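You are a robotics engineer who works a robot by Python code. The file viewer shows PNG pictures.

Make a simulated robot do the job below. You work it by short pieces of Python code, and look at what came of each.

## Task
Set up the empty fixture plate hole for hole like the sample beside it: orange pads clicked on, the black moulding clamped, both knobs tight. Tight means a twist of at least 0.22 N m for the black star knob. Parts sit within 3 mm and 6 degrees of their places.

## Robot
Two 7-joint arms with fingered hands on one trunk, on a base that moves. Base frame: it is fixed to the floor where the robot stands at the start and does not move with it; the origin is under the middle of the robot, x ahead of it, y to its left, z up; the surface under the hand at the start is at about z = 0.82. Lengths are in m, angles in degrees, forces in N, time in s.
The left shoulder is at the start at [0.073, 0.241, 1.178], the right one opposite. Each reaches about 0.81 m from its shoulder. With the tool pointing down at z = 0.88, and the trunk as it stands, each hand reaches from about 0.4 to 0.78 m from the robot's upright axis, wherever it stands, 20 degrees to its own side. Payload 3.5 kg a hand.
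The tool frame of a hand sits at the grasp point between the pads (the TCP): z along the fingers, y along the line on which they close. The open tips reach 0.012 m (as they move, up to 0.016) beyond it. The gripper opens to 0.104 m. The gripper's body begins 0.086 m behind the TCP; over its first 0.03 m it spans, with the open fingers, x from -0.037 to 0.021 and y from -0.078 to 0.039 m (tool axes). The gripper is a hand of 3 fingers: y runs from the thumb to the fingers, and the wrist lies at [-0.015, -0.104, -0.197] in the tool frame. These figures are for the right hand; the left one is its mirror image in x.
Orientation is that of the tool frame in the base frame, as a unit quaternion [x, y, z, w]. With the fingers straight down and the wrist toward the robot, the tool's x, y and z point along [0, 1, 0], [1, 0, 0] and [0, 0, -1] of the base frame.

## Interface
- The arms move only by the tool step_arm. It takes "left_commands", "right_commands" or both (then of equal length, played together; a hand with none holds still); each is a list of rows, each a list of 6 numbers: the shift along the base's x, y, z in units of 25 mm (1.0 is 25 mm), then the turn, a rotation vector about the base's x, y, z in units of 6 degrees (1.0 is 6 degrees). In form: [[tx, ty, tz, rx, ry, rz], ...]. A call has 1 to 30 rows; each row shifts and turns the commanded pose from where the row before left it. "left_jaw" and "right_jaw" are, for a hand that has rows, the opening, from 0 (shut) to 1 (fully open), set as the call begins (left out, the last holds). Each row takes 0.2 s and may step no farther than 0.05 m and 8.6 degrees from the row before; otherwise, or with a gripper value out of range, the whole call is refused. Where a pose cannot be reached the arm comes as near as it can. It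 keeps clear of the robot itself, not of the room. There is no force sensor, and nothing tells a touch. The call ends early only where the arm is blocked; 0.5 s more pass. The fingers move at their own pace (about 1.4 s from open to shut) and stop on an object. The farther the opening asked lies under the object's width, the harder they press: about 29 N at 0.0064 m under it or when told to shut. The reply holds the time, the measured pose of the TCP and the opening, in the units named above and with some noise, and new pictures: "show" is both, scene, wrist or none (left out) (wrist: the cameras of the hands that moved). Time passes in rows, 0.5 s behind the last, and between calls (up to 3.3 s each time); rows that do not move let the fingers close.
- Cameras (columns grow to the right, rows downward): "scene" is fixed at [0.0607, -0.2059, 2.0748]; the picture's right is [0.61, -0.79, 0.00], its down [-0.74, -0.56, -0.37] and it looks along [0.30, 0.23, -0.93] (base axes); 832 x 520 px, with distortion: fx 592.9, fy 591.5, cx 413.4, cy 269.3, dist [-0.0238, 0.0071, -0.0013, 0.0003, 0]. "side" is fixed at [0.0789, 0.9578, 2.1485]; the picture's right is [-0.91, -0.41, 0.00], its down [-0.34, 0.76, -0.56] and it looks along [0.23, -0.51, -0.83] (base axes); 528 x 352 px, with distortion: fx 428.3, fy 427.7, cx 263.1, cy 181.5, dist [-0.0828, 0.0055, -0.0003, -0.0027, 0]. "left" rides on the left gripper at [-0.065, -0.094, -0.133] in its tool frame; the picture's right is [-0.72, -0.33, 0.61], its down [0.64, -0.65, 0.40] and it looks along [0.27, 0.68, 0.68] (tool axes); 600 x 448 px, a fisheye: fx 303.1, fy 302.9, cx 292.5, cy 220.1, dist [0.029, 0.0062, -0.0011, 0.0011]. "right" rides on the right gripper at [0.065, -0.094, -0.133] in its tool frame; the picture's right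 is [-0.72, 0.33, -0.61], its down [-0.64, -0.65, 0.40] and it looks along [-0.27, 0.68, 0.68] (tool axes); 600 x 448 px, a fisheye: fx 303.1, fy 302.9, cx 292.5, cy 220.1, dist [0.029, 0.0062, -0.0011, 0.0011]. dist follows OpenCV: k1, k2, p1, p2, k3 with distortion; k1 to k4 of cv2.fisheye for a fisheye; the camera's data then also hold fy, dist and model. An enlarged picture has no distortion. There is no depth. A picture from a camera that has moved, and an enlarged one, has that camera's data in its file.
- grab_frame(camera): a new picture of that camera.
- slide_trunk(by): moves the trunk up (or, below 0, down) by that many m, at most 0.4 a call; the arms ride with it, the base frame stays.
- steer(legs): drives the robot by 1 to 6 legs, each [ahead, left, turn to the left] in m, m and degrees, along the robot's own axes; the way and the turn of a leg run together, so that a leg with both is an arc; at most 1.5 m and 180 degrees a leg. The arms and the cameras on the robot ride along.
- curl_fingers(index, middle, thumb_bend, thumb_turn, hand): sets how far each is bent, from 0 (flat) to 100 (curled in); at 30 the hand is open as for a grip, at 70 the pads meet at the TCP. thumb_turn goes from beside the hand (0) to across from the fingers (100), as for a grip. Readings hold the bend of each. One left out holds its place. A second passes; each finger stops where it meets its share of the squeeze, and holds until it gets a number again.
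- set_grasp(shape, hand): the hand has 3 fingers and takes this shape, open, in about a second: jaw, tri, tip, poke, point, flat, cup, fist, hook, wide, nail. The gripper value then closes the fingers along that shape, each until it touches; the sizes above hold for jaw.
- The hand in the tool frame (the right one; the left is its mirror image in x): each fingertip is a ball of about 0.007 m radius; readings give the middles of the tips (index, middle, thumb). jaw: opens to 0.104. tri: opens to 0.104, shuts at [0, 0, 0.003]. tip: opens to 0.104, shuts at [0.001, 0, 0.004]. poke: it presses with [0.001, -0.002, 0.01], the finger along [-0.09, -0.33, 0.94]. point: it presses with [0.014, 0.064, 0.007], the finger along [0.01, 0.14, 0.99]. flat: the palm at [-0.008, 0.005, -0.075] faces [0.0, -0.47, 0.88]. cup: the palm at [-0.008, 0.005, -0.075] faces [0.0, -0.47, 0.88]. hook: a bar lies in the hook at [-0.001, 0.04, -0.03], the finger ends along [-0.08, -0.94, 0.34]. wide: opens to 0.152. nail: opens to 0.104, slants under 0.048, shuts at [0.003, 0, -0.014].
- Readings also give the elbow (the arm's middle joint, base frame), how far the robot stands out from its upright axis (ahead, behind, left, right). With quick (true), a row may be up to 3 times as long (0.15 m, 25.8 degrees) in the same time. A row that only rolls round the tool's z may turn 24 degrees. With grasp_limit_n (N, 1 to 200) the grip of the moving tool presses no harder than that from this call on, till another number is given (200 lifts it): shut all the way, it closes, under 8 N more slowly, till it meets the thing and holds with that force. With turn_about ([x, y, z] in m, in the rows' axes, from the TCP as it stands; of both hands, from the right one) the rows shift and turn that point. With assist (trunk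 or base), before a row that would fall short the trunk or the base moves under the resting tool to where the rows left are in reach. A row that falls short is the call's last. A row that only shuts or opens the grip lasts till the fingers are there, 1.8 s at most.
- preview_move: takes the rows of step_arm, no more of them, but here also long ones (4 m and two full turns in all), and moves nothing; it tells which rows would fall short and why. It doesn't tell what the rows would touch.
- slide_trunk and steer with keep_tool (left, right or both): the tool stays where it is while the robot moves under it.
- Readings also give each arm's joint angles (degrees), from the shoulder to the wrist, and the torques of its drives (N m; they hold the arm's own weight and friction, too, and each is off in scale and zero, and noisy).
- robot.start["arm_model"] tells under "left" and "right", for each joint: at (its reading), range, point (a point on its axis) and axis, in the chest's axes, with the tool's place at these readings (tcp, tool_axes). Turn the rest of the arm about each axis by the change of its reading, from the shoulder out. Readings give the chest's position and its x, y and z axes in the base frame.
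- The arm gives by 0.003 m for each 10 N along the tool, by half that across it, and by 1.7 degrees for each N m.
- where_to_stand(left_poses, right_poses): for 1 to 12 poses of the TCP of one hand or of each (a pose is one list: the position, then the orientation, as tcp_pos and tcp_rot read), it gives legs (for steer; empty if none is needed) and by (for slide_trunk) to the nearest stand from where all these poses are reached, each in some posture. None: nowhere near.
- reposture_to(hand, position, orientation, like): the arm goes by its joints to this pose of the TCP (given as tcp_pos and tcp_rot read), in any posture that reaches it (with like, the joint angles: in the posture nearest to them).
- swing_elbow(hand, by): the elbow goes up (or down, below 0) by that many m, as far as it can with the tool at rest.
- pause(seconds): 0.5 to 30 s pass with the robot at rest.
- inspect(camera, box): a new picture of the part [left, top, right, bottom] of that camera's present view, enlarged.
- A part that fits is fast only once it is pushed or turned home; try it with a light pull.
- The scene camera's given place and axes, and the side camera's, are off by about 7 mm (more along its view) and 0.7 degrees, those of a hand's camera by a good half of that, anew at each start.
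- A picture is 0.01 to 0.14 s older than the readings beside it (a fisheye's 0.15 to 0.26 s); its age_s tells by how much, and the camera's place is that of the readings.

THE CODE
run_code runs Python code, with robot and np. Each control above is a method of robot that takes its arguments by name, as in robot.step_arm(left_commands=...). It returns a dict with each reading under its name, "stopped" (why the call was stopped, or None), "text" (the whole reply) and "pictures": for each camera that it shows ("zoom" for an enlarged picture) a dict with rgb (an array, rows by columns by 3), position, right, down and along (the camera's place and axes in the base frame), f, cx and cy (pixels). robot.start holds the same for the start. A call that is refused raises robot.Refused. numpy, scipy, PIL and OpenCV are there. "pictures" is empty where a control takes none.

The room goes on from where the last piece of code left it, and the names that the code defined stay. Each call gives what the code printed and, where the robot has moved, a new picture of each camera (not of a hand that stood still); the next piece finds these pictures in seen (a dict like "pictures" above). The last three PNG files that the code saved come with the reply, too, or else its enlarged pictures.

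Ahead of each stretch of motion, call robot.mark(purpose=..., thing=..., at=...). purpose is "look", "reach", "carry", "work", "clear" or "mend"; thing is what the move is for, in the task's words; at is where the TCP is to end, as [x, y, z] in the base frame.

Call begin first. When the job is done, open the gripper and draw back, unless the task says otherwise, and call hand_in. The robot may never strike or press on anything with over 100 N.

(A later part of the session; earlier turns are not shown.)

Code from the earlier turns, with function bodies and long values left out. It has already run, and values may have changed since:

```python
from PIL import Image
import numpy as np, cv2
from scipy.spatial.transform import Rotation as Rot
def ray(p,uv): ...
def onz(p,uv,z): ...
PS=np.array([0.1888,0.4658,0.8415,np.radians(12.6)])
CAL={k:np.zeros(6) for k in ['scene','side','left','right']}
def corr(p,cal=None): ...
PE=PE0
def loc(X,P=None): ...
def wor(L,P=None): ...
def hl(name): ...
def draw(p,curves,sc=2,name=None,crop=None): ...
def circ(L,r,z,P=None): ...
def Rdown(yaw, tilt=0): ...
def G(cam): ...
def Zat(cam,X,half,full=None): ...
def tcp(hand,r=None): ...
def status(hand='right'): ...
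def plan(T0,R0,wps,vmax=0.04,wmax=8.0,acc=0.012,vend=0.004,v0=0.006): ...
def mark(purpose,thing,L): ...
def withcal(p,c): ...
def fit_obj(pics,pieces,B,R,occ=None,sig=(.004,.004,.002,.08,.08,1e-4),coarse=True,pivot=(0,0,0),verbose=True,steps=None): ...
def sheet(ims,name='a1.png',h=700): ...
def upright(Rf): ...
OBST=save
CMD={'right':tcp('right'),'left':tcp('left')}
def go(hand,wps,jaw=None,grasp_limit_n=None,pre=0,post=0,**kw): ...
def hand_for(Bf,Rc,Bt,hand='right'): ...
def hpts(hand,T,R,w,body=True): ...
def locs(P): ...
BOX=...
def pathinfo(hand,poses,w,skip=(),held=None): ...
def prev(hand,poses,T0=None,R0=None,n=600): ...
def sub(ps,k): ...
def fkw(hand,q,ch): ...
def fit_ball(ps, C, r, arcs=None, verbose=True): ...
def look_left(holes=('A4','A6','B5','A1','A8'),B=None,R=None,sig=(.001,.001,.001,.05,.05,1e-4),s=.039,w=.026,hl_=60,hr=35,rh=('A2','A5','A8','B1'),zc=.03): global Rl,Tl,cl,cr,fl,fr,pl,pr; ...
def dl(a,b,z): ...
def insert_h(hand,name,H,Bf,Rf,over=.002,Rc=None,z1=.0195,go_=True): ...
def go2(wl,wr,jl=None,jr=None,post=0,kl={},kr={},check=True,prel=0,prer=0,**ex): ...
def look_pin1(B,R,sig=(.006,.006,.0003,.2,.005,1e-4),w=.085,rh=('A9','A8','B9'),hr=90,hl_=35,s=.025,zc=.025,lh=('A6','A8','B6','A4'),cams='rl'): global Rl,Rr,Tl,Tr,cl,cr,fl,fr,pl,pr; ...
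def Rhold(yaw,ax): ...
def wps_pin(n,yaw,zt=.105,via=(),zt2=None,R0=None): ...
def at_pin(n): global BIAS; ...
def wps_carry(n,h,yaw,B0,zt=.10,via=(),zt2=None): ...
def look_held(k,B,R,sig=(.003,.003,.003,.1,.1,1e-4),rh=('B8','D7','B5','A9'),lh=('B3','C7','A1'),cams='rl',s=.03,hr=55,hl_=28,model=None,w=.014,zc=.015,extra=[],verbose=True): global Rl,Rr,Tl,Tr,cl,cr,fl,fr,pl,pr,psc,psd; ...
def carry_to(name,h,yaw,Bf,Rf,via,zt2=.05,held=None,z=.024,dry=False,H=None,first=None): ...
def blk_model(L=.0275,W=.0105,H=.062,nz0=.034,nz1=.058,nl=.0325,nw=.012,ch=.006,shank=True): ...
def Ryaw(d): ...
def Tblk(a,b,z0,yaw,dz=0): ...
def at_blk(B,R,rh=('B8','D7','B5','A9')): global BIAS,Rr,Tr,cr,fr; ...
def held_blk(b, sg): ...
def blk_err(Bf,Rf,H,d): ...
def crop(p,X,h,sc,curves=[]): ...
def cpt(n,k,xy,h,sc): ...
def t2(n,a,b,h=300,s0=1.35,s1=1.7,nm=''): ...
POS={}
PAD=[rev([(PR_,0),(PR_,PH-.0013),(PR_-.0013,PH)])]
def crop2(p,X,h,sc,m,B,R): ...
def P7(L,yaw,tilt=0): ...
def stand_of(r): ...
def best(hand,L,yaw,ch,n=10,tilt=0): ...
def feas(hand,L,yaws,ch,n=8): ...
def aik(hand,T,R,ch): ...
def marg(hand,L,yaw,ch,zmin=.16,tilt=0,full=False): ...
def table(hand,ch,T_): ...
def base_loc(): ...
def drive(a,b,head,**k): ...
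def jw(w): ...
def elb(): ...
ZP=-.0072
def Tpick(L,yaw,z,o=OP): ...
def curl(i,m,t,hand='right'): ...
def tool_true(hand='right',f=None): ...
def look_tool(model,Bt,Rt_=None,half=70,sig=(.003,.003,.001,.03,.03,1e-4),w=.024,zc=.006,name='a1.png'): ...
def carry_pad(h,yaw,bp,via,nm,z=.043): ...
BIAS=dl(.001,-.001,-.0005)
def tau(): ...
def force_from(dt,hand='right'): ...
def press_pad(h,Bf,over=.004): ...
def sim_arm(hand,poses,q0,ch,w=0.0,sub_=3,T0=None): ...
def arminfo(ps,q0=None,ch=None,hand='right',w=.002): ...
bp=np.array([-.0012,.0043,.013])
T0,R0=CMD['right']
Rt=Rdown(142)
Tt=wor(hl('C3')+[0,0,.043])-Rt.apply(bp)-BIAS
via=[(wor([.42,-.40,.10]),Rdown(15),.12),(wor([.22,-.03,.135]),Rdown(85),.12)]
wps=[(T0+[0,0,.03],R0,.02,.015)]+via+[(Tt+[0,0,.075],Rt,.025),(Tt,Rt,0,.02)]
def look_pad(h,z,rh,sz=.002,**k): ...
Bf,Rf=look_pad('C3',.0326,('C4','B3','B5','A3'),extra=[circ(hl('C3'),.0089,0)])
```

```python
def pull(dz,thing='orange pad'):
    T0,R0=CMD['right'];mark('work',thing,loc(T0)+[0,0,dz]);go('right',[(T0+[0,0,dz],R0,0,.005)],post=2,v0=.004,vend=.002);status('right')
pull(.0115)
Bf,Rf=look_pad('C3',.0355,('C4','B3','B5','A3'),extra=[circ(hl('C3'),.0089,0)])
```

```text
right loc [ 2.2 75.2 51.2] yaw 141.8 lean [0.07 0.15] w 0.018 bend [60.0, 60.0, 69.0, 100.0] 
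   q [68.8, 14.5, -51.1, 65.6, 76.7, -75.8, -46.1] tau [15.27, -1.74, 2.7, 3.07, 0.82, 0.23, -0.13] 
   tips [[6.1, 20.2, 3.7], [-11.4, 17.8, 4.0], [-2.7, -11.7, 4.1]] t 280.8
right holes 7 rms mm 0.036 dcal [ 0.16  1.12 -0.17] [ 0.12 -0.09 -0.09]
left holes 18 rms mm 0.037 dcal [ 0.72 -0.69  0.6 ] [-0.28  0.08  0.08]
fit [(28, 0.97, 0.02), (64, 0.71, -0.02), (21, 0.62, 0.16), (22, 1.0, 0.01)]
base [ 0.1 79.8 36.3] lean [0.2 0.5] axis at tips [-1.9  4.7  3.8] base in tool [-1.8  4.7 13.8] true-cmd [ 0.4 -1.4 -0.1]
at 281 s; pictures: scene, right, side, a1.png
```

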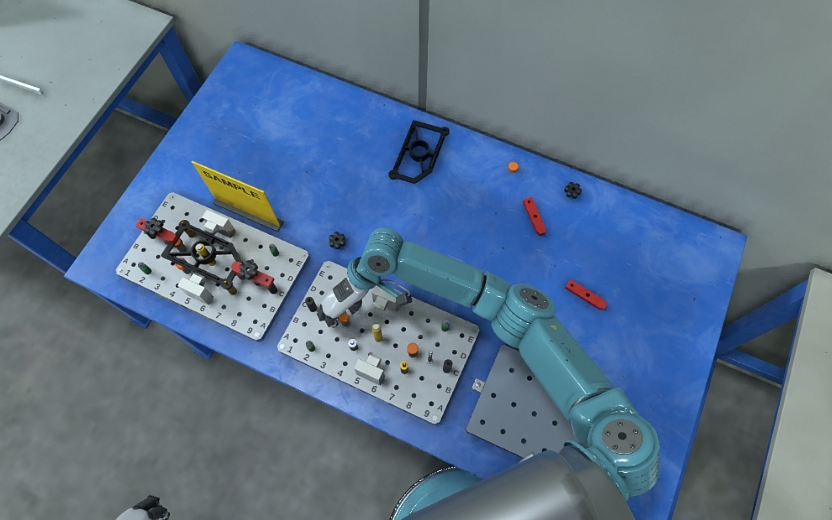

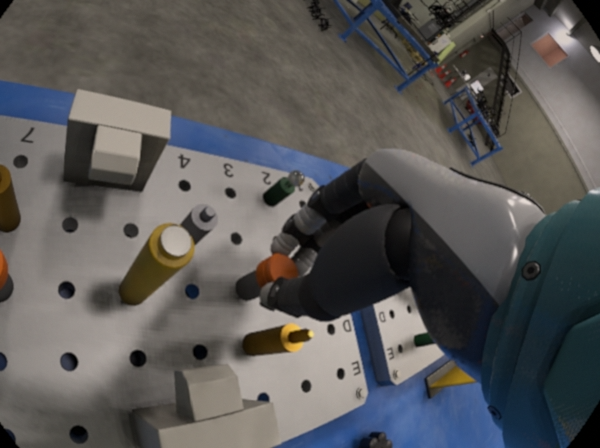

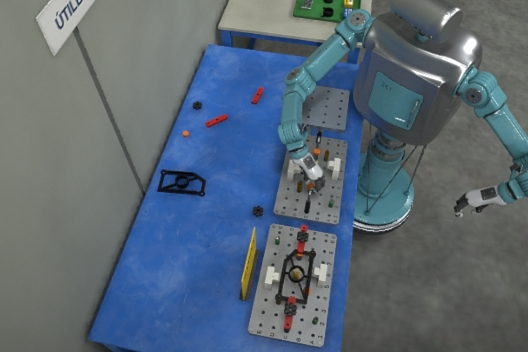

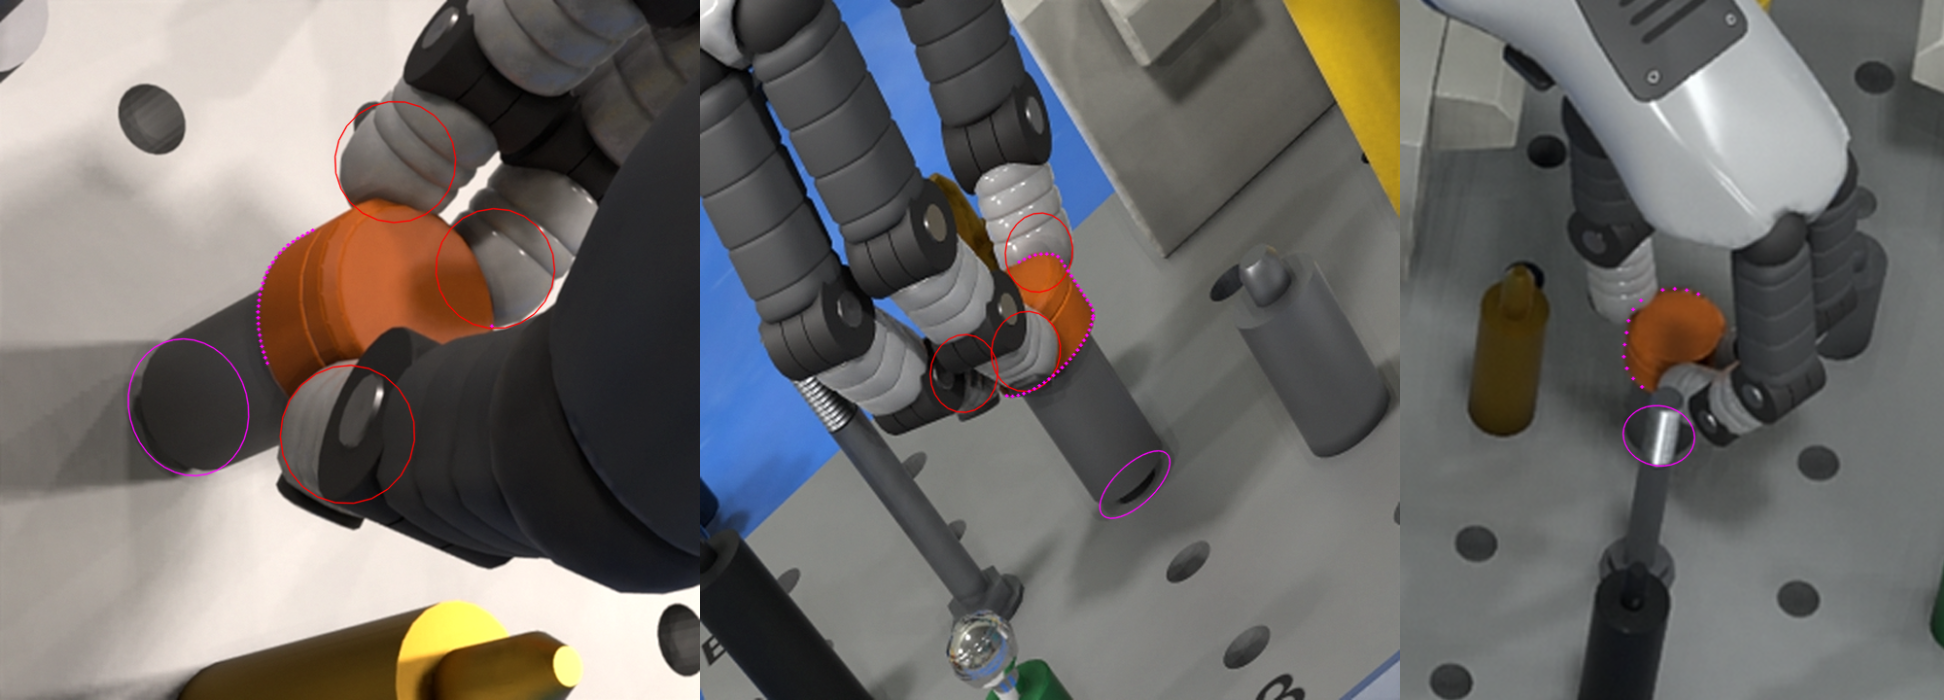

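```python
Xm=wor([.4705,.1198,-.01]);Xs=wor([0,0,.055],PS)
pm1=withcal(Zat('scene',Xm,69),CAL['scene']);pm2=withcal(Zat('side',Xm,44),CAL['side'])
pq1=withcal(Zat('scene',Xs,69),CAL['scene']);pq2=withcal(Zat('side',Xs,44),CAL['side'])
def gam(p,g=.55): return (255*(p['rgb']/255.)**g).astype(np.uint8)
print(pm1['rgb'].shape,pm2['rgb'].shape)
sheet([gam(pm1),gam(pm2)],'a1.png',h=640);sheet([gam(pq1),gam(pq2)],'a2.png',h=640)
```

```text
(518, 832, 3) (354, 528, 3)
at 281 s; pictures: a1.png, a2.png
```

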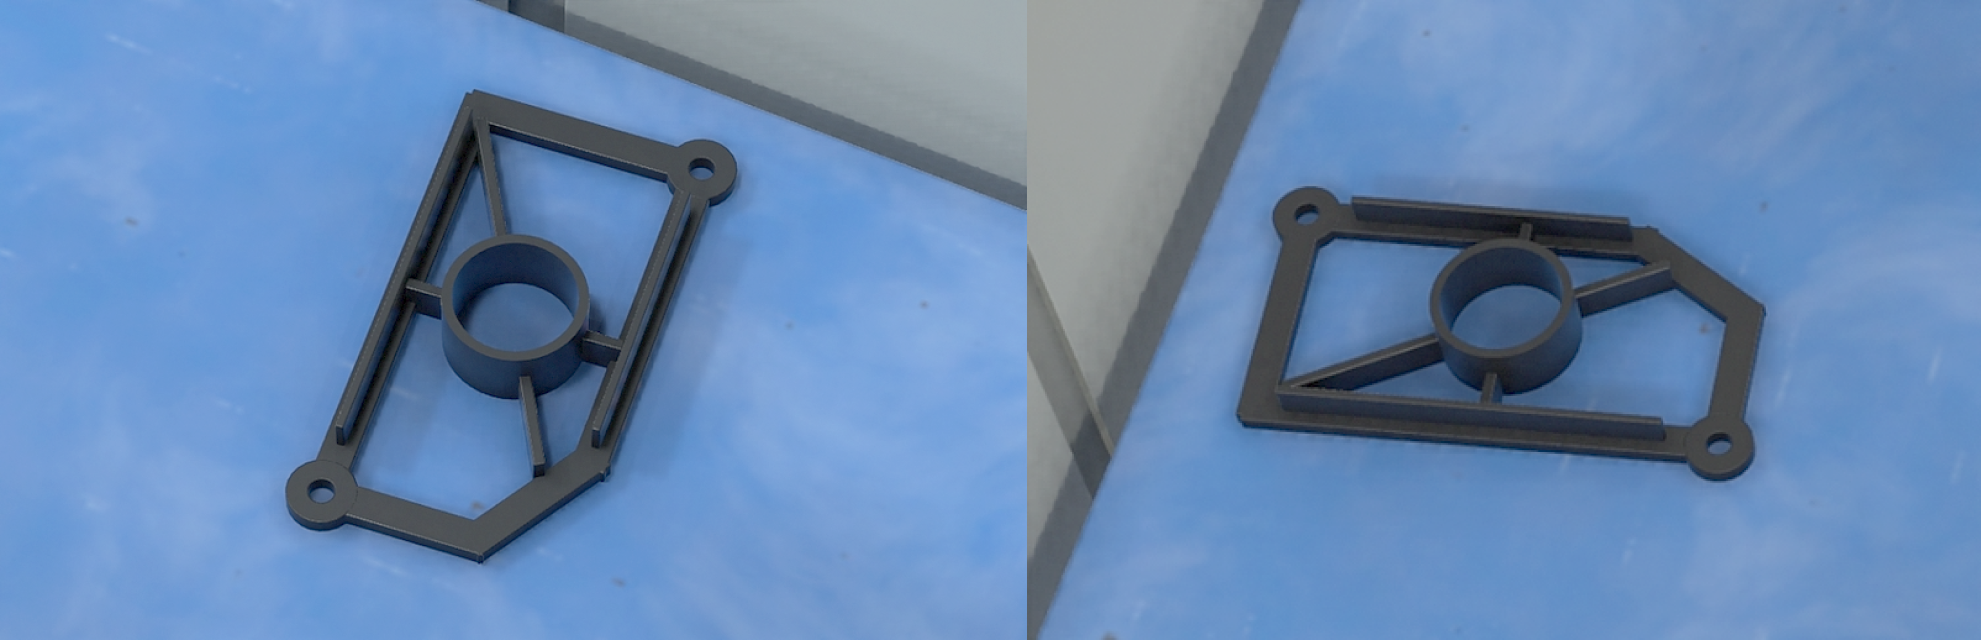

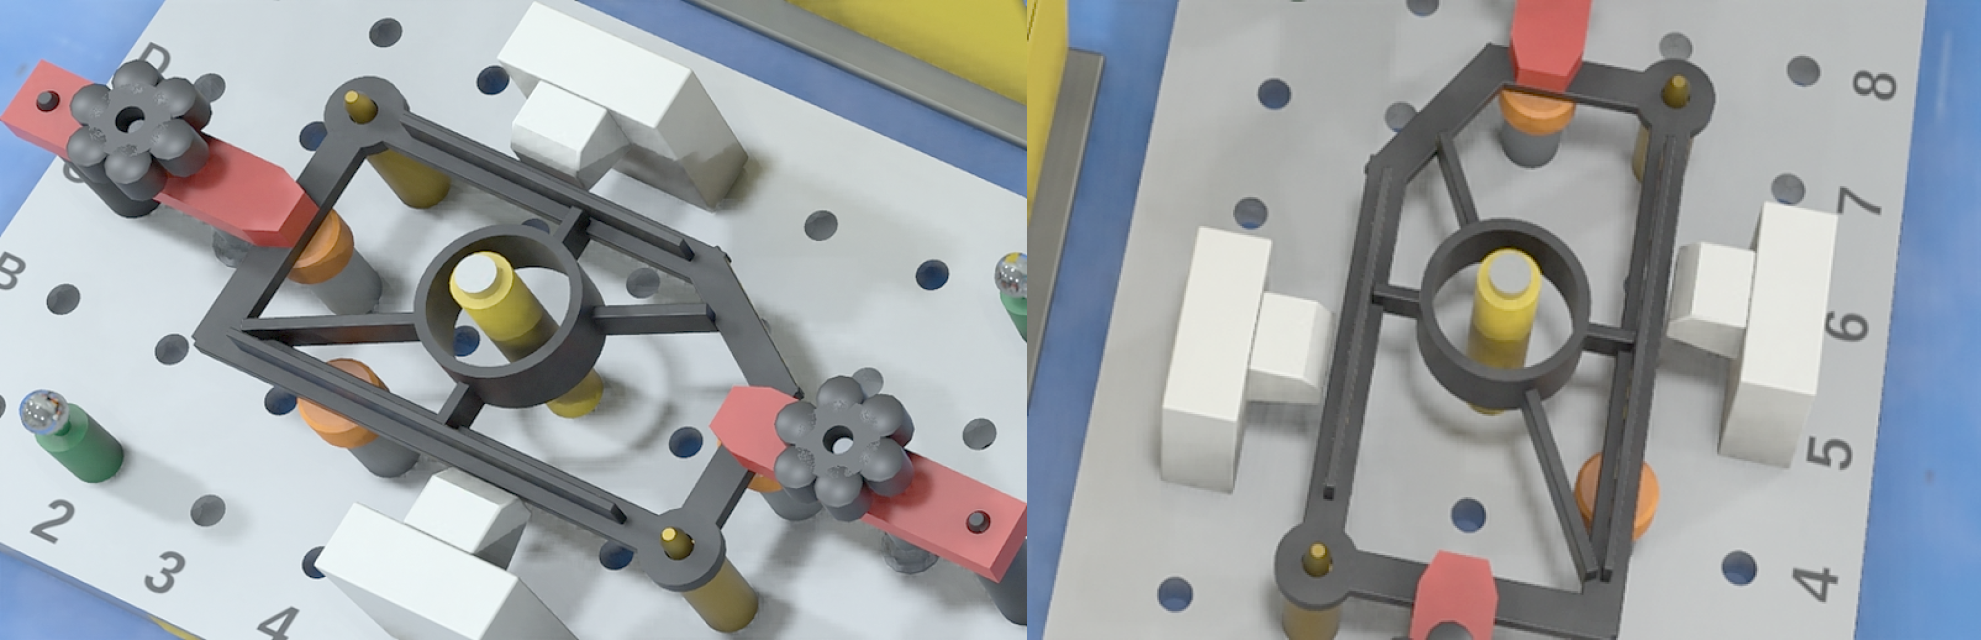

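```python
OBST['grey3']=[('cyl',0,.08,.012,.045)]
T0,R0=CMD['right'];Td=T0-[0,0,.0075]
w1=[(Td+[0,0,.05],R0,.015),(Td+dl(.02,-.005,.072),R0,0)];k1=dict(vend=.02)
w2=[(wor([.2,.02,.12]),Rdown(92),.08),(wor([.47,-.088,.07]),Rdown(22),0)];k2=dict(v0=.02,vmax=.046,wmax=8.4)
p1_=plan(Td,R0,w1,**k1);p2_=plan(*p1_[-1],w2,**k2);pathinfo('right',[(Td,R0)]+p1_,.035);pathinfo('right',p2_,.036);q=arminfo(p1_+p2_)
if prev('right',p1_+p2_):
    mark('work','orange pad',loc(Td));go('right',[(Td,R0,0,.004)],post=1,v0=.004,vend=.003)
    mark('clear','orange pad',loc(w1[-1][0]));go('right',w1,jaw=jw(.035),pre=2,**k1)
    mark('reach','orange pad',[.5266,-.1064,ZP]);go('right',w2,jaw=jw(.040),**k2);status('right');print(elb())
    drive(-.320,-.24,60,keep_tool='right');status('right');print(elb())
```

```text
parts [2, 3, 10, 14, 29] grey3
env [31, 41, 60, 86, 103] plate:36
parts [39, 42, 45, 49, 63, 87, 115, 144, 170, 198, 206, 217, 231, 249, 265, 277, 282] studC2
env [103, 104, 105, 106, 109, 119, 124, 121, 115, 109, 103, 98, 92, 86, 82, 79, 78] table:36
elbow z [209, 217, 229, 238, 235, 232, 230, 229, 229, 229, 230, 230, 230, 231, 232, 234, 237, 242, 247, 253, 256]
margin [37, 37, 34, 32, 33, 35, 36, 38, 39, 40, 41, 42, 43, 44, 45, 45, 46, 47, 48, 42, 39] qend [ 74.  39. -41.  41.  33. -64.  33.] elbow [ 188. -346.  257.]
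every row is in reach
right loc [469.6 -88.3  68.6] yaw 22.0 lean [ 0.03 -0.32] w 0.0392 bend [55.0, 55.0, 55.0, 100.0] 
   q [73.1, 38.5, -38.1, 42.1, 31.4, -64.8, 32.6] tau [13.95, 4.01, 1.6, 3.31, -0.22, 0.3, -0.1] 
   tips [[6.2, 26.8, 3.8], [-10.9, 26.5, 4.2], [0.2, -28.0, 2.7]] t 287.9
[ 186. -344.  252.]
leg [0.14  0.073 0.167]
base (-319, -238, np.float64(59.9)) clock: 291.7 | left_tcp_pos: [-0.278, 0.2607, 1.0116] | left_tcp_rot: [0.558, 0.83, -0.002, 0.0] | left_gripper_width: 0.0265 | left_shape: jaw | left_bend: [59.0, 59.0, 60.0, 100.0] | left_fingertips: [[-0.0062,
right loc [469.7 -88.8  70.6] yaw 22.4 lean [ 0.26 -0.22] w 0.0392 bend [55.0, 55.0, 55.0, 100.0] 
   q [43.4, 70.2, -29.5, 79.3, 49.0, -64.6, 41.4] tau [9.3, 10.1, 3.45, 1.44, -0.23, 0.32, -0.21] 
   tips [[6.2, 26.8, 3.8], [-10.9, 26.5, 4.2], [0.2, -28.0, 2.7]] t 291.7
[ 211. -368.  258.]
at 292 s; pictures: scene, right, left, side
```

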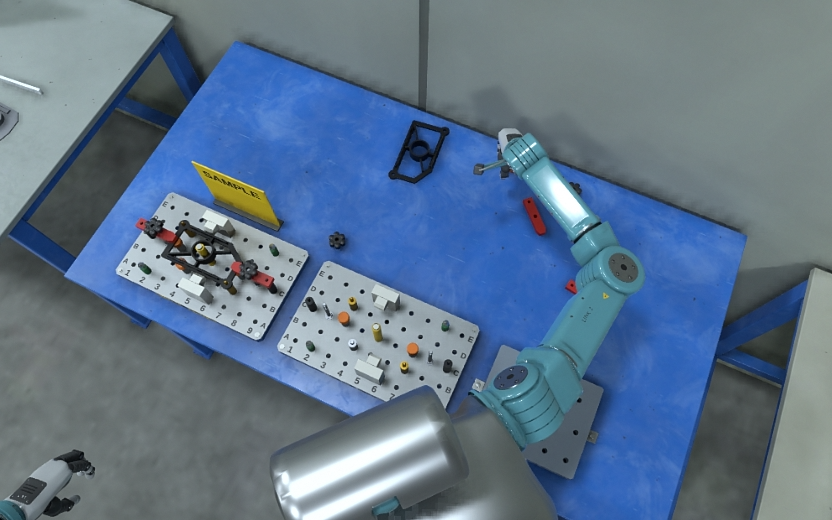

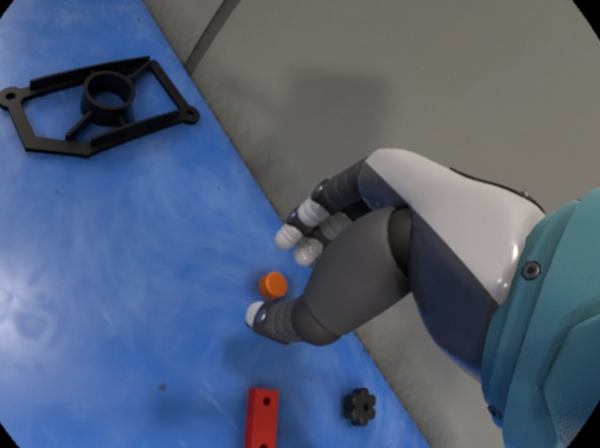

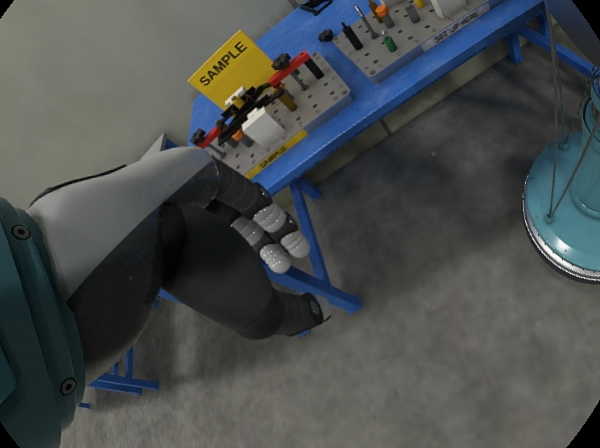

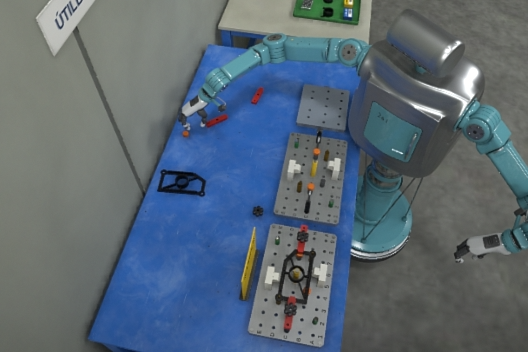

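```python
f,c,Tt_,Rt_=tool_true()
PR={}
PR['mould']=withcal(Zat('right',wor([.4705,.1198,-.01]),105,f),c);PR['knob2']=withcal(Zat('right',wor([.5215,-.2598,-.008]),30,f),c);PR['pad2']=withcal(Zat('right',wor([.5266,-.1064,-.014]),25,f),c)
Image.fromarray(cv2.resize(gam(PR['mould']),None,fx=1.8,fy=1.8,interpolation=cv2.INTER_CUBIC)).save('a1.png')
Bq,Rq,_=fit_obj([PR['pad2']],PAD,POS['pad2'][0],Rot.identity(),None,sig=(.003,.003,.0005,1e-4,1e-4,1e-4));print(loc(Bq)*1000)
p=withcal(Zat('side',wor([.56,-.1,-.02]),44),CAL['side'])
im=draw(p,[np.array([wor([a,b,-.02]) for a,b in((.6,-.3),(.6,.1))]),(np.array([wor([a,b,-.02]) for a,b in((.58,-.3),(.58,.1))]),(0,255,0))],2)
sheet([im,gam(PR['knob2'])],'a2.png',h=700)
```

```text
fit [(124, 1.0, 0.0)]
[ 525.2929 -106.4233  -19.7241]
at 292 s; pictures: a1.png, a2.png
```

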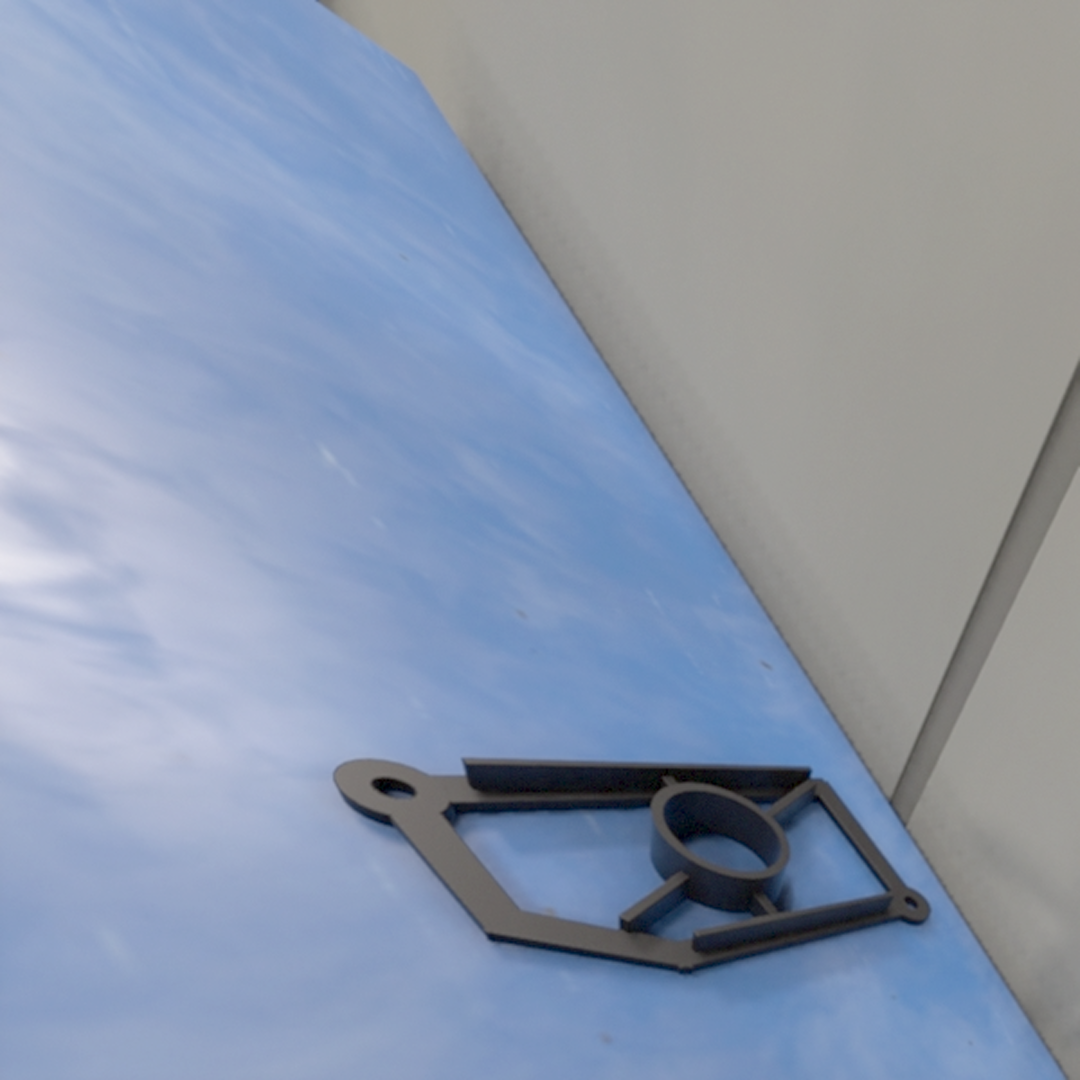

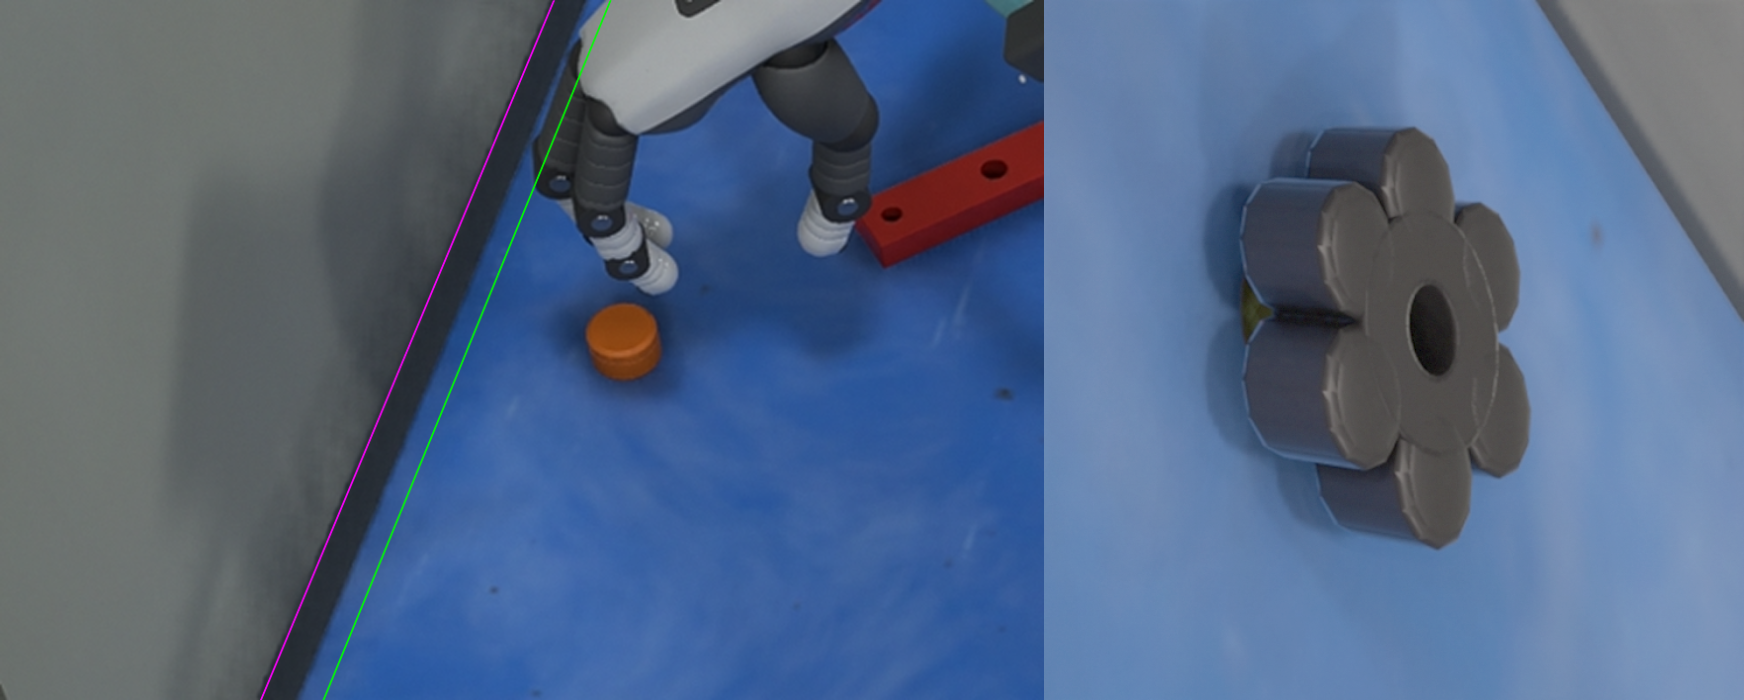

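```python
fs=corr(G('scene'));fd=corr(G('side'))
def hline(p,uvs):
    d=ray(p,np.array(uvs,float));d=d[:,:2]/np.linalg.norm(d[:,:2],axis=1)[:,None];return p['position'][:2],d.mean(0),d
o1,d1,x1=hline(fs,[[423.5,20],[422.7,100]]);o2,d2,x2=hline(fd,[[85,50],[135,175]]);o3,d3,x3=hline(PR['mould'],[[1060/1.8,425/1.8],[905/1.8,805/1.8]])
for (oa,da),(ob,db) in (((o1,d1),(o2,d2)),((o1,d1),(o3,d3)),((o2,d2),(o3,d3))):
    t=np.linalg.solve(np.c_[da,-db],ob-oa);print(loc(np.r_[oa+da*t[0],.82])*1000)
print(loc(onz(fs,np.array([[238,42.5],[423,110],[745,236]]),PE[2]-.02))*1000)
Tg=Tpick([.5258,-.1064],22,ZP);P,rr=hpts('right',Tg,Rdown(22),.04);print((loc(P)[:,0]+rr).max())
```

```text
[609.7379 174.8744 -20.1925]
[606.3817 173.4098 -20.1925]
[608.9448 175.8628 -20.1925]
[[ 585.5492  712.8955  -20.    ]
 [ 593.0115  165.1561  -20.    ]
 [ 585.8918 -669.0583  -20.    ]]
0.5843445968071306
at 292 s; pictures: none, as the robot has not moved
```

```python
BOX['wall']=(.604,.7,-1,1,-.5,1)
BIAS=np.zeros(3)
T0,R0=CMD['right'];Tg=Tpick([.5255,-.1064],17,ZP+.0003,o=np.array([-.002,.003,0]));Rg=Rdown(17)
w2=[(Tg+[0,0,.035],Rg,.025),(Tg,Rg,0,.015)];ps=plan(T0,R0,w2);pathinfo('right',ps,.04);arminfo(ps)
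if prev('right',ps):
    mark('reach','orange pad',loc(Tg));go('right',w2,post=2);status('right');print(elb())
    T,R=tcp('right');bp,Bf,Rf=look_tool(PAD,R.inv().apply(Bq-T),sig=(.003,.003,.001,1e-4,1e-4,1e-4),w=.04)
```

```text
parts [286, 295, 309, 312, 309, 307] blkE
env [65, 49, 29, 20, 10, 1] table:36
elbow z [254, 247, 239, 232, 227, 224]
margin [51, 52, 55, 55, 53, 52] qend [ 48.  60. -32.  55.  45. -53.  34.] elbow [ 207. -321.  224.]
every row is in reach
right loc [ 523.2 -105.5   -6.9] yaw 16.9 lean [0. 0.] w 0.0392 bend [55.0, 55.0, 55.0, 100.0] 
   q [47.4, 59.1, -30.9, 53.9, 44.9, -53.0, 32.7] tau [9.54, 9.89, 2.97, 2.46, -0.12, 0.46, -0.19] 
   tips [[6.2, 26.8, 3.8], [-10.9, 26.5, 4.2], [0.2, -28.0, 2.7]] t 293.4
[ 208. -318.  223.]
fit [(94, 1.0, -0.01)]
in tool [-0.9  1.8 11.4] lean [-0. -0.] at [ 524.4 -105.5  -18.5]
at 293 s; pictures: scene, right, side, a1.png
```

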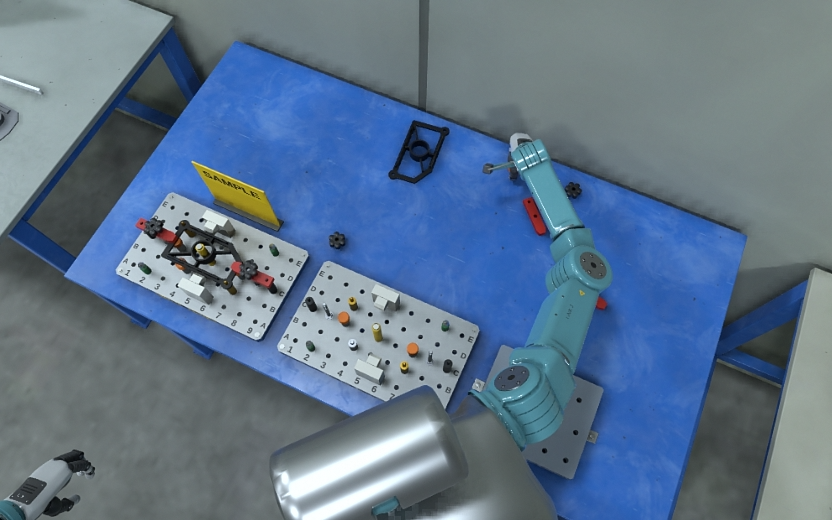

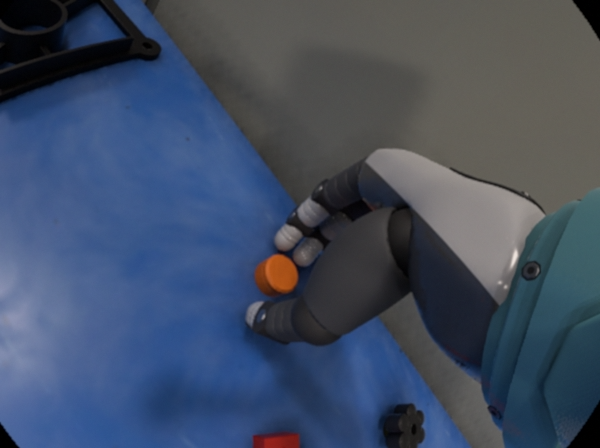

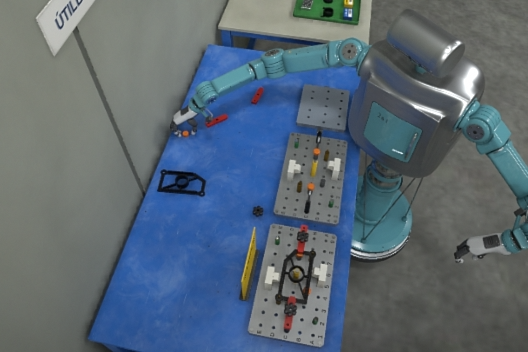

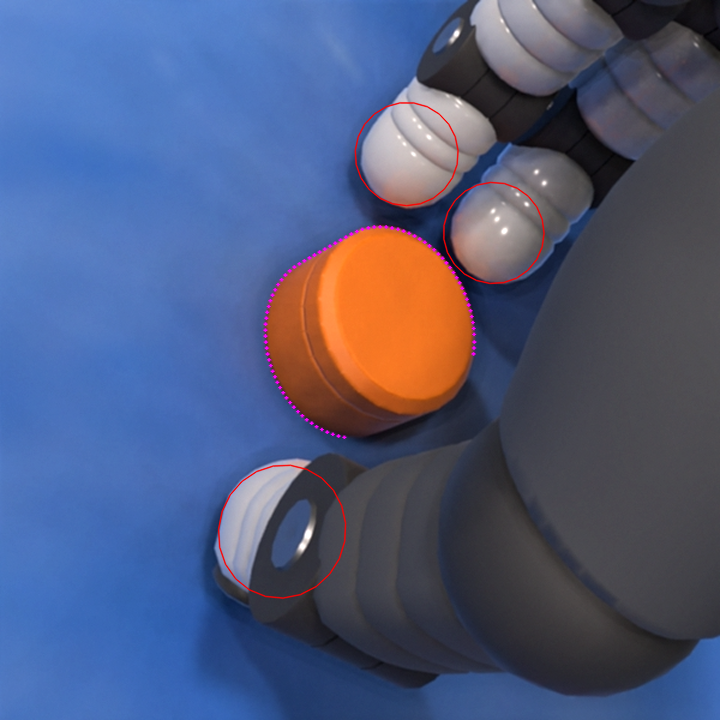

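```python
curl(62,63.5,72)
bp,Bf,Rf=look_tool(PAD,np.array([-.0015,.0045,.0125]),sig=(.003,.003,.0003,.02,.02,1e-4))
bp=np.array([-.0015,.0045,.0135])
T0,R0=CMD['right'];Rt=Rdown(12);Tt=wor(hl('B4')+[0,0,.043])-Rt.apply(bp)-BIAS
for via in ([(wor([.25,.02,.125]),Rdown(15),.12)],):
    wps=[(T0+[0,0,.03],R0,.02,.015)]+via+[(Tt+[0,0,.075],Rt,.025),(Tt,Rt,0,.02)]
    ps=plan(T0,R0,wps,vmax=.046,wmax=8.4);print(len(ps));arminfo(ps);arminfo(ps,w=.1);pathinfo('right',ps,.02,skip=('grey1',),held=(np.array([bp-[0,0,.006]]),np.array([.013])));prev('right',ps)
```

```text
right loc [ 523.2 -105.3   -6.7] yaw 17.1 lean [-0.08 -0.08] w 0.0171 bend [59.0, 60.0, 69.0, 100.0] 
   q [47.4, 59.1, -30.9, 54.0, 44.9, -53.1, 32.7] tau [9.82, 10.39, 2.64, 2.31, -0.13, 0.33, -0.15] 
   tips [[6.7, 20.0, 5.4], [-11.2, 18.8, 5.0], [0.7, -10.7, 4.0]] t 294.7
fit [(57, 0.86, 0.01)]
in tool [-1.2  5.9 12.5] lean [-2.3  0.2] at [ 528.3 -104.4  -19.3]
20
elbow z [227, 233, 236, 240, 241, 239, 233, 225, 216, 207, 197, 187, 177, 169, 163, 157, 146, 139, 132, 129]
margin [54, 57, 53, 47, 40, 33, 25, 16, 8, 0, -8, -16, -23, -30, -36, -38, -36, -33, -30, -28] qend [  53.   12.  -68.  124.   14. -143.  113.] elbow [  68. -130.  129.]
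elbow z [227, 233, 237, 241, 243, 242, 238, 234, 231, 230, 232, 238, 250, 272, 305, 341, 359, 365, 363, 360]
margin [54, 57, 53, 47, 41, 33, 25, 18, 10, 3, -3, -9, -12, -14, -11, -5, 2, 7, 10, 10] qend [ 105.   11. -113.  124.   71. -103.  161.] elbow [107. -58. 361.]
parts [310, 310, 290, 262, 234, 212, 195, 184, 149, 116, 82, 58, 55, 42, 40, 39, 29, 21, 18, 18] yellow
env [12, 29, 41, 54, 69, 83, 98, 110, 121, 128, 121, 116, 117, 118, 119, 114, 92, 73, 54, 44] table:36
held [4, 20, 33, 46, 60, 75, 89, 102, 112, 120, 93, 60, 46, 47, 34, 42, 36, 34, 31, 31] table:0
every row is in reach
at 295 s; pictures: scene, right, side, a1.png
```

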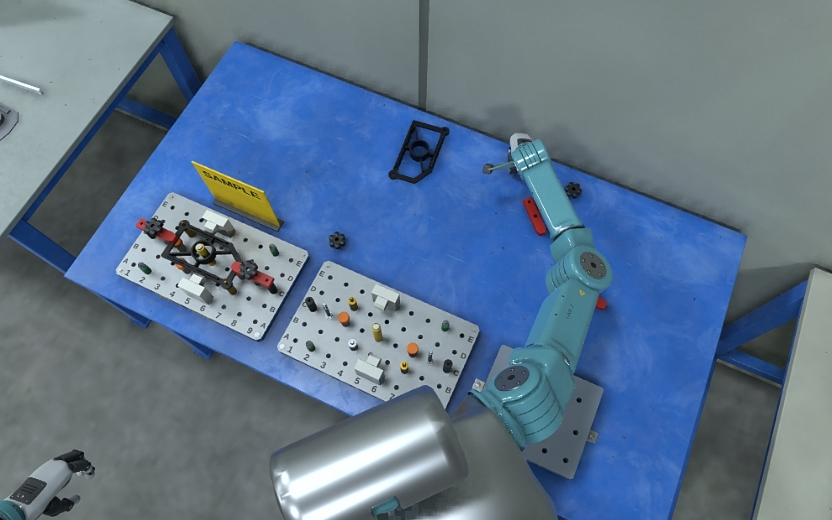

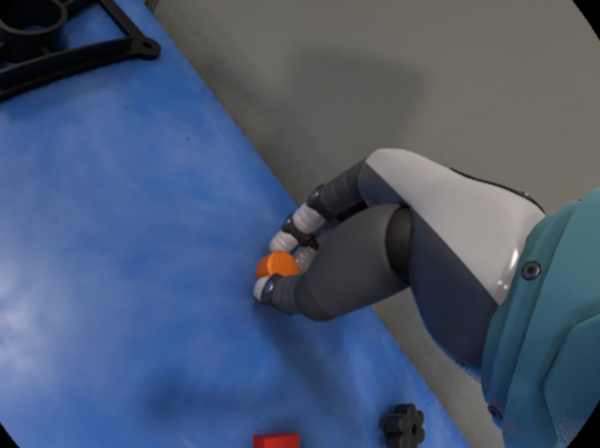

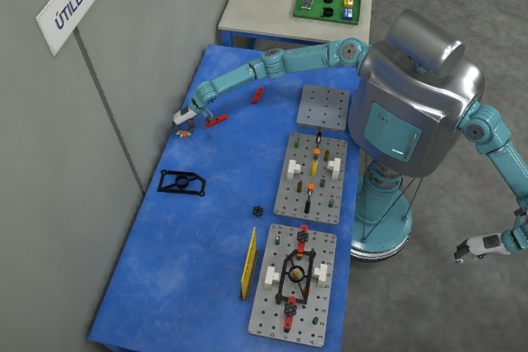

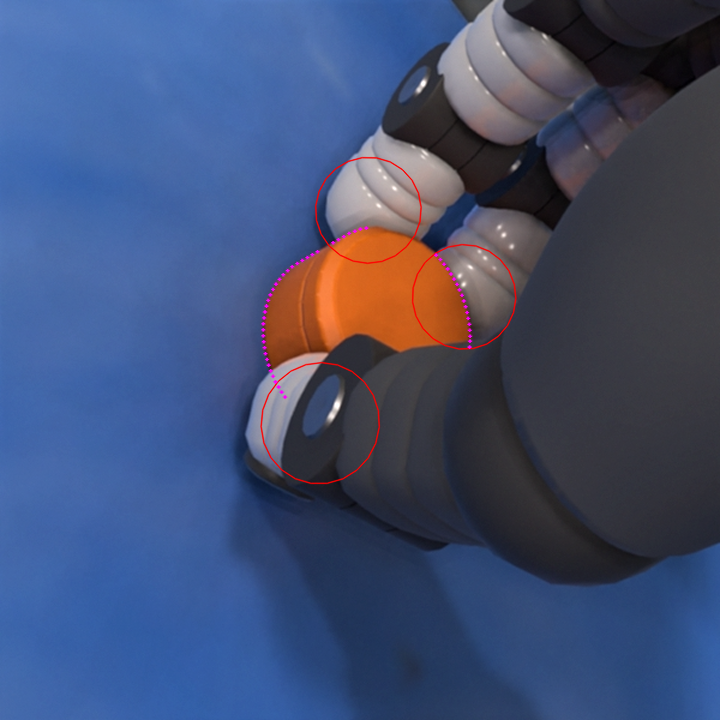

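```python
mark('carry','orange pad',loc(Tt));go('right',wps,post=2,vmax=.046,wmax=8.4);status('right');print(elb())
Bf,Rf=look_pad('B4',.043,('B3','A3','C4','A4','B2'))
```

```text
right loc [-45.9  41.2  56.4] yaw 12.0 lean [-0.08  0.08] w 0.0164 bend [61.0, 61.0, 69.0, 100.0] 
   q [105.9, 10.8, -114.4, 124.1, 71.3, -102.0, 162.2] tau [12.02, -0.53, 2.78, 0.87, -0.21, -0.57, -0.21] 
   tips [[5.8, 18.0, 3.6], [-9.2, 19.1, 4.4], [-3.6, -11.7, 4.0]] t 299.2
[105. -54. 366.]
right holes 11 rms mm 0.037 dcal [ 1.16 -0.87  1.59] [ 0.04 -0.02 -0.01]
left holes 22 rms mm 0.063 dcal [-0.48 -0.46  0.92] [-0.08  0.09  0.03]
fit [(47, 1.0, 0.04), (62, 0.7, -0.0), (24, 0.83, 0.03), None]
base [-38.6  40.1  44.4] lean [-4.8 -3.8] axis at tips [-2.1  4.6  3.8] base in tool [-1.8  5.3 11.2] true-cmd [ 0.6  0.2 -0.9]
at 299 s; pictures: scene, right, side, a1.png
```

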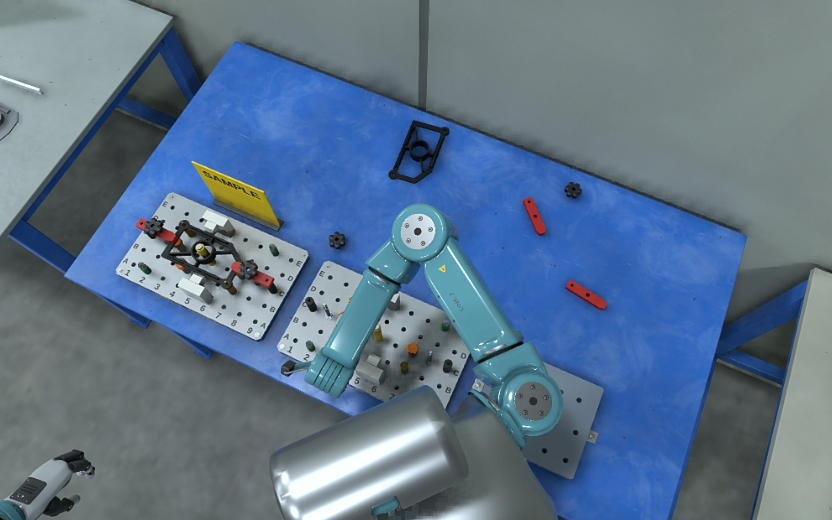

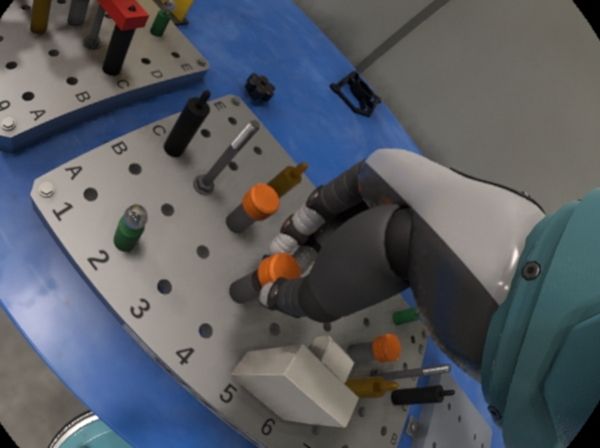

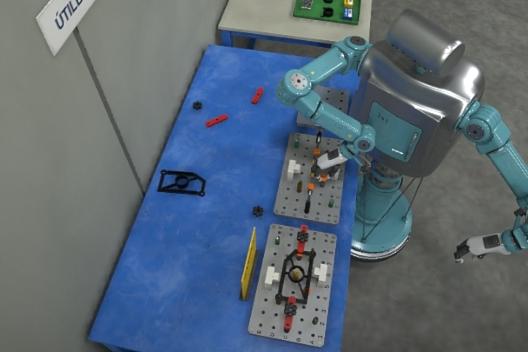

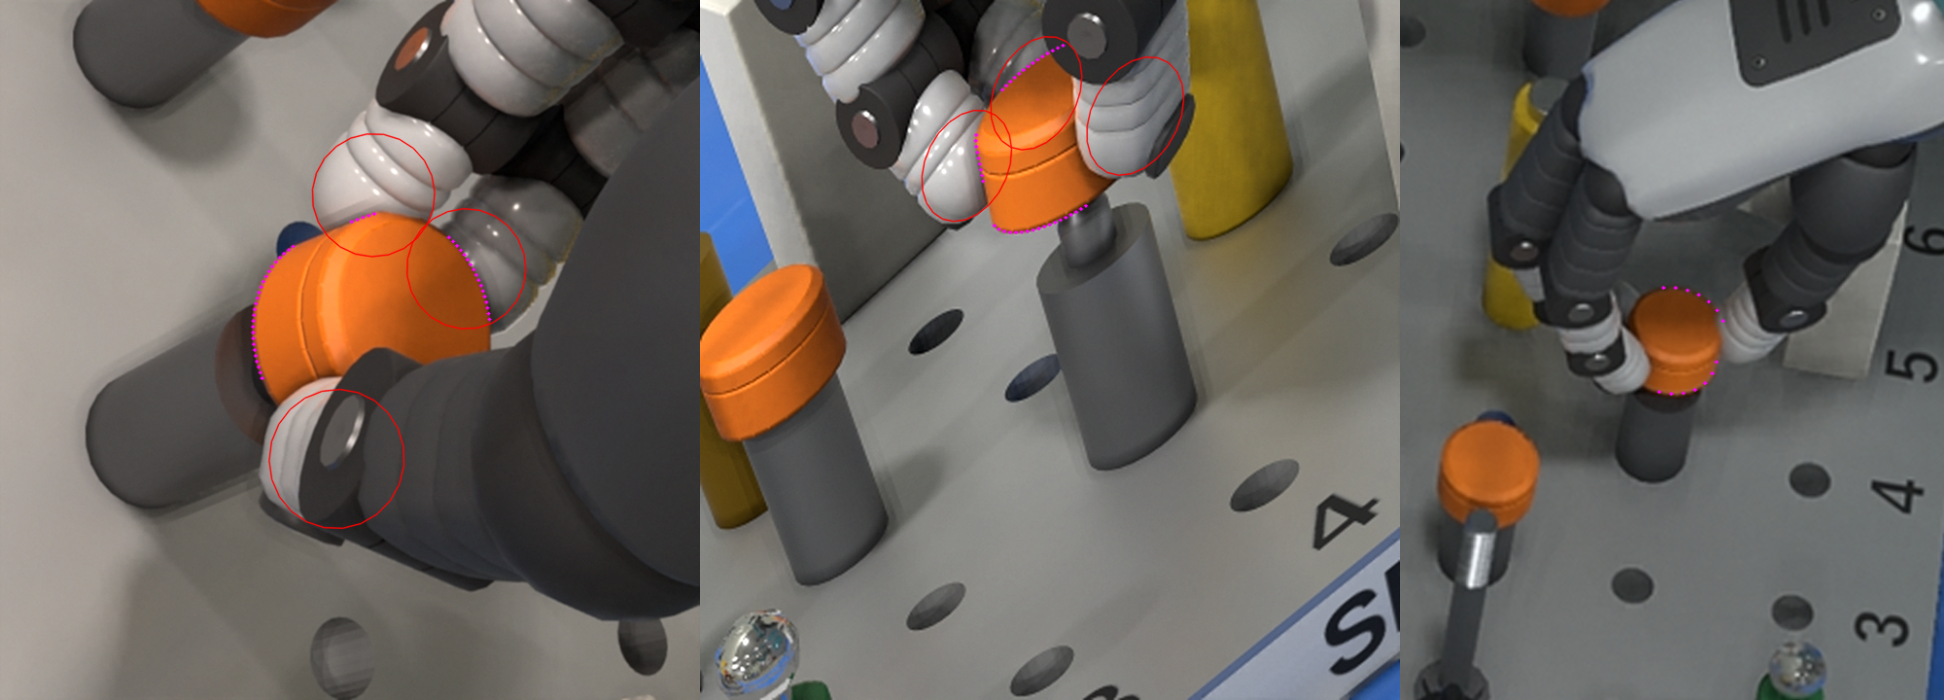

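```python
Rc=Rot.from_rotvec(upright(Rf).as_rotvec()*.85);H=wor(hl('B4')+[0,0,.032])
Ta,Ra=hand_for(Bf,Rc,H+[0,0,.009]);Tb=Ta-[0,0,.009+.0075]
wps=[(Ta,Ra,0,.004),(Tb,Ra,0,.003)];kw=dict(v0=.003,vend=.002,vmax=.012,wmax=8)
ps=plan(*CMD['right'],wps,**kw);pathinfo('right',ps,.018,skip=('grey1',));arminfo(ps,w=.1)
if prev('right',ps):
    t0=tau();mark('work','orange pad',loc(Tb));go('right',wps,post=2,**kw);status('right');print('force',force_from(tau()-t0),'cmd',loc(CMD['right'][0])*1000)
    Bf,Rf=look_pad('B4',.0326,('B3','A3','C4','A4','B2'),extra=[circ(hl('B4'),.0089,0)])
```

```text
parts [19, 18, 16, 15, 14, 12, 11, 10] grey3
env [43, 41, 38, 35, 33, 30, 27, 24] plate:18
elbow z [365, 365, 363, 361, 358, 355, 352, 349]
margin [12, 15, 15, 15, 15, 15, 15, 15] qend [ 103.   13. -114.  121.   71.  -99.  157.] elbow [116. -63. 350.]
every row is in reach
right loc [-45.1  42.3  42.4] yaw 11.7 lean [-3.98 -2.97] w 0.0161 bend [62.0, 62.0, 68.0, 100.0] 
   q [104.0, 13.3, -114.0, 121.5, 71.6, -98.5, 157.0] tau [8.21, -1.68, 0.89, 0.45, 0.06, 0.64, -0.17] 
   tips [[6.4, 17.1, 4.6], [-9.9, 17.2, 3.8], [-3.6, -11.7, 4.0]] t 301.3
force (array([ -2.3846,   1.6991, -13.0354]), np.float64(-11.368868469498521)) cmd [-45.2792  41.0976  36.9764]
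right holes 11 rms mm 0.021 dcal [-0.19 -0.96  1.07] [0.11 0.1  0.02]
left holes 22 rms mm 0.119 dcal [-0.48 -0.37  0.65] [-0.08  0.07  0.05]
fit [(48, 1.0, -0.03), (67, 0.83, 0.01), (29, 0.59, 0.08), (14, 0.33, -0.06)]
base [-39.7  40.   32.6] lean [-1.   0.1] axis at tips [-2.6  3.9  3.8] base in tool [-2.5  4.4  9.2] true-cmd [1.4 0.9 5. ]
at 301 s; pictures: scene, right, side, a1.png
```

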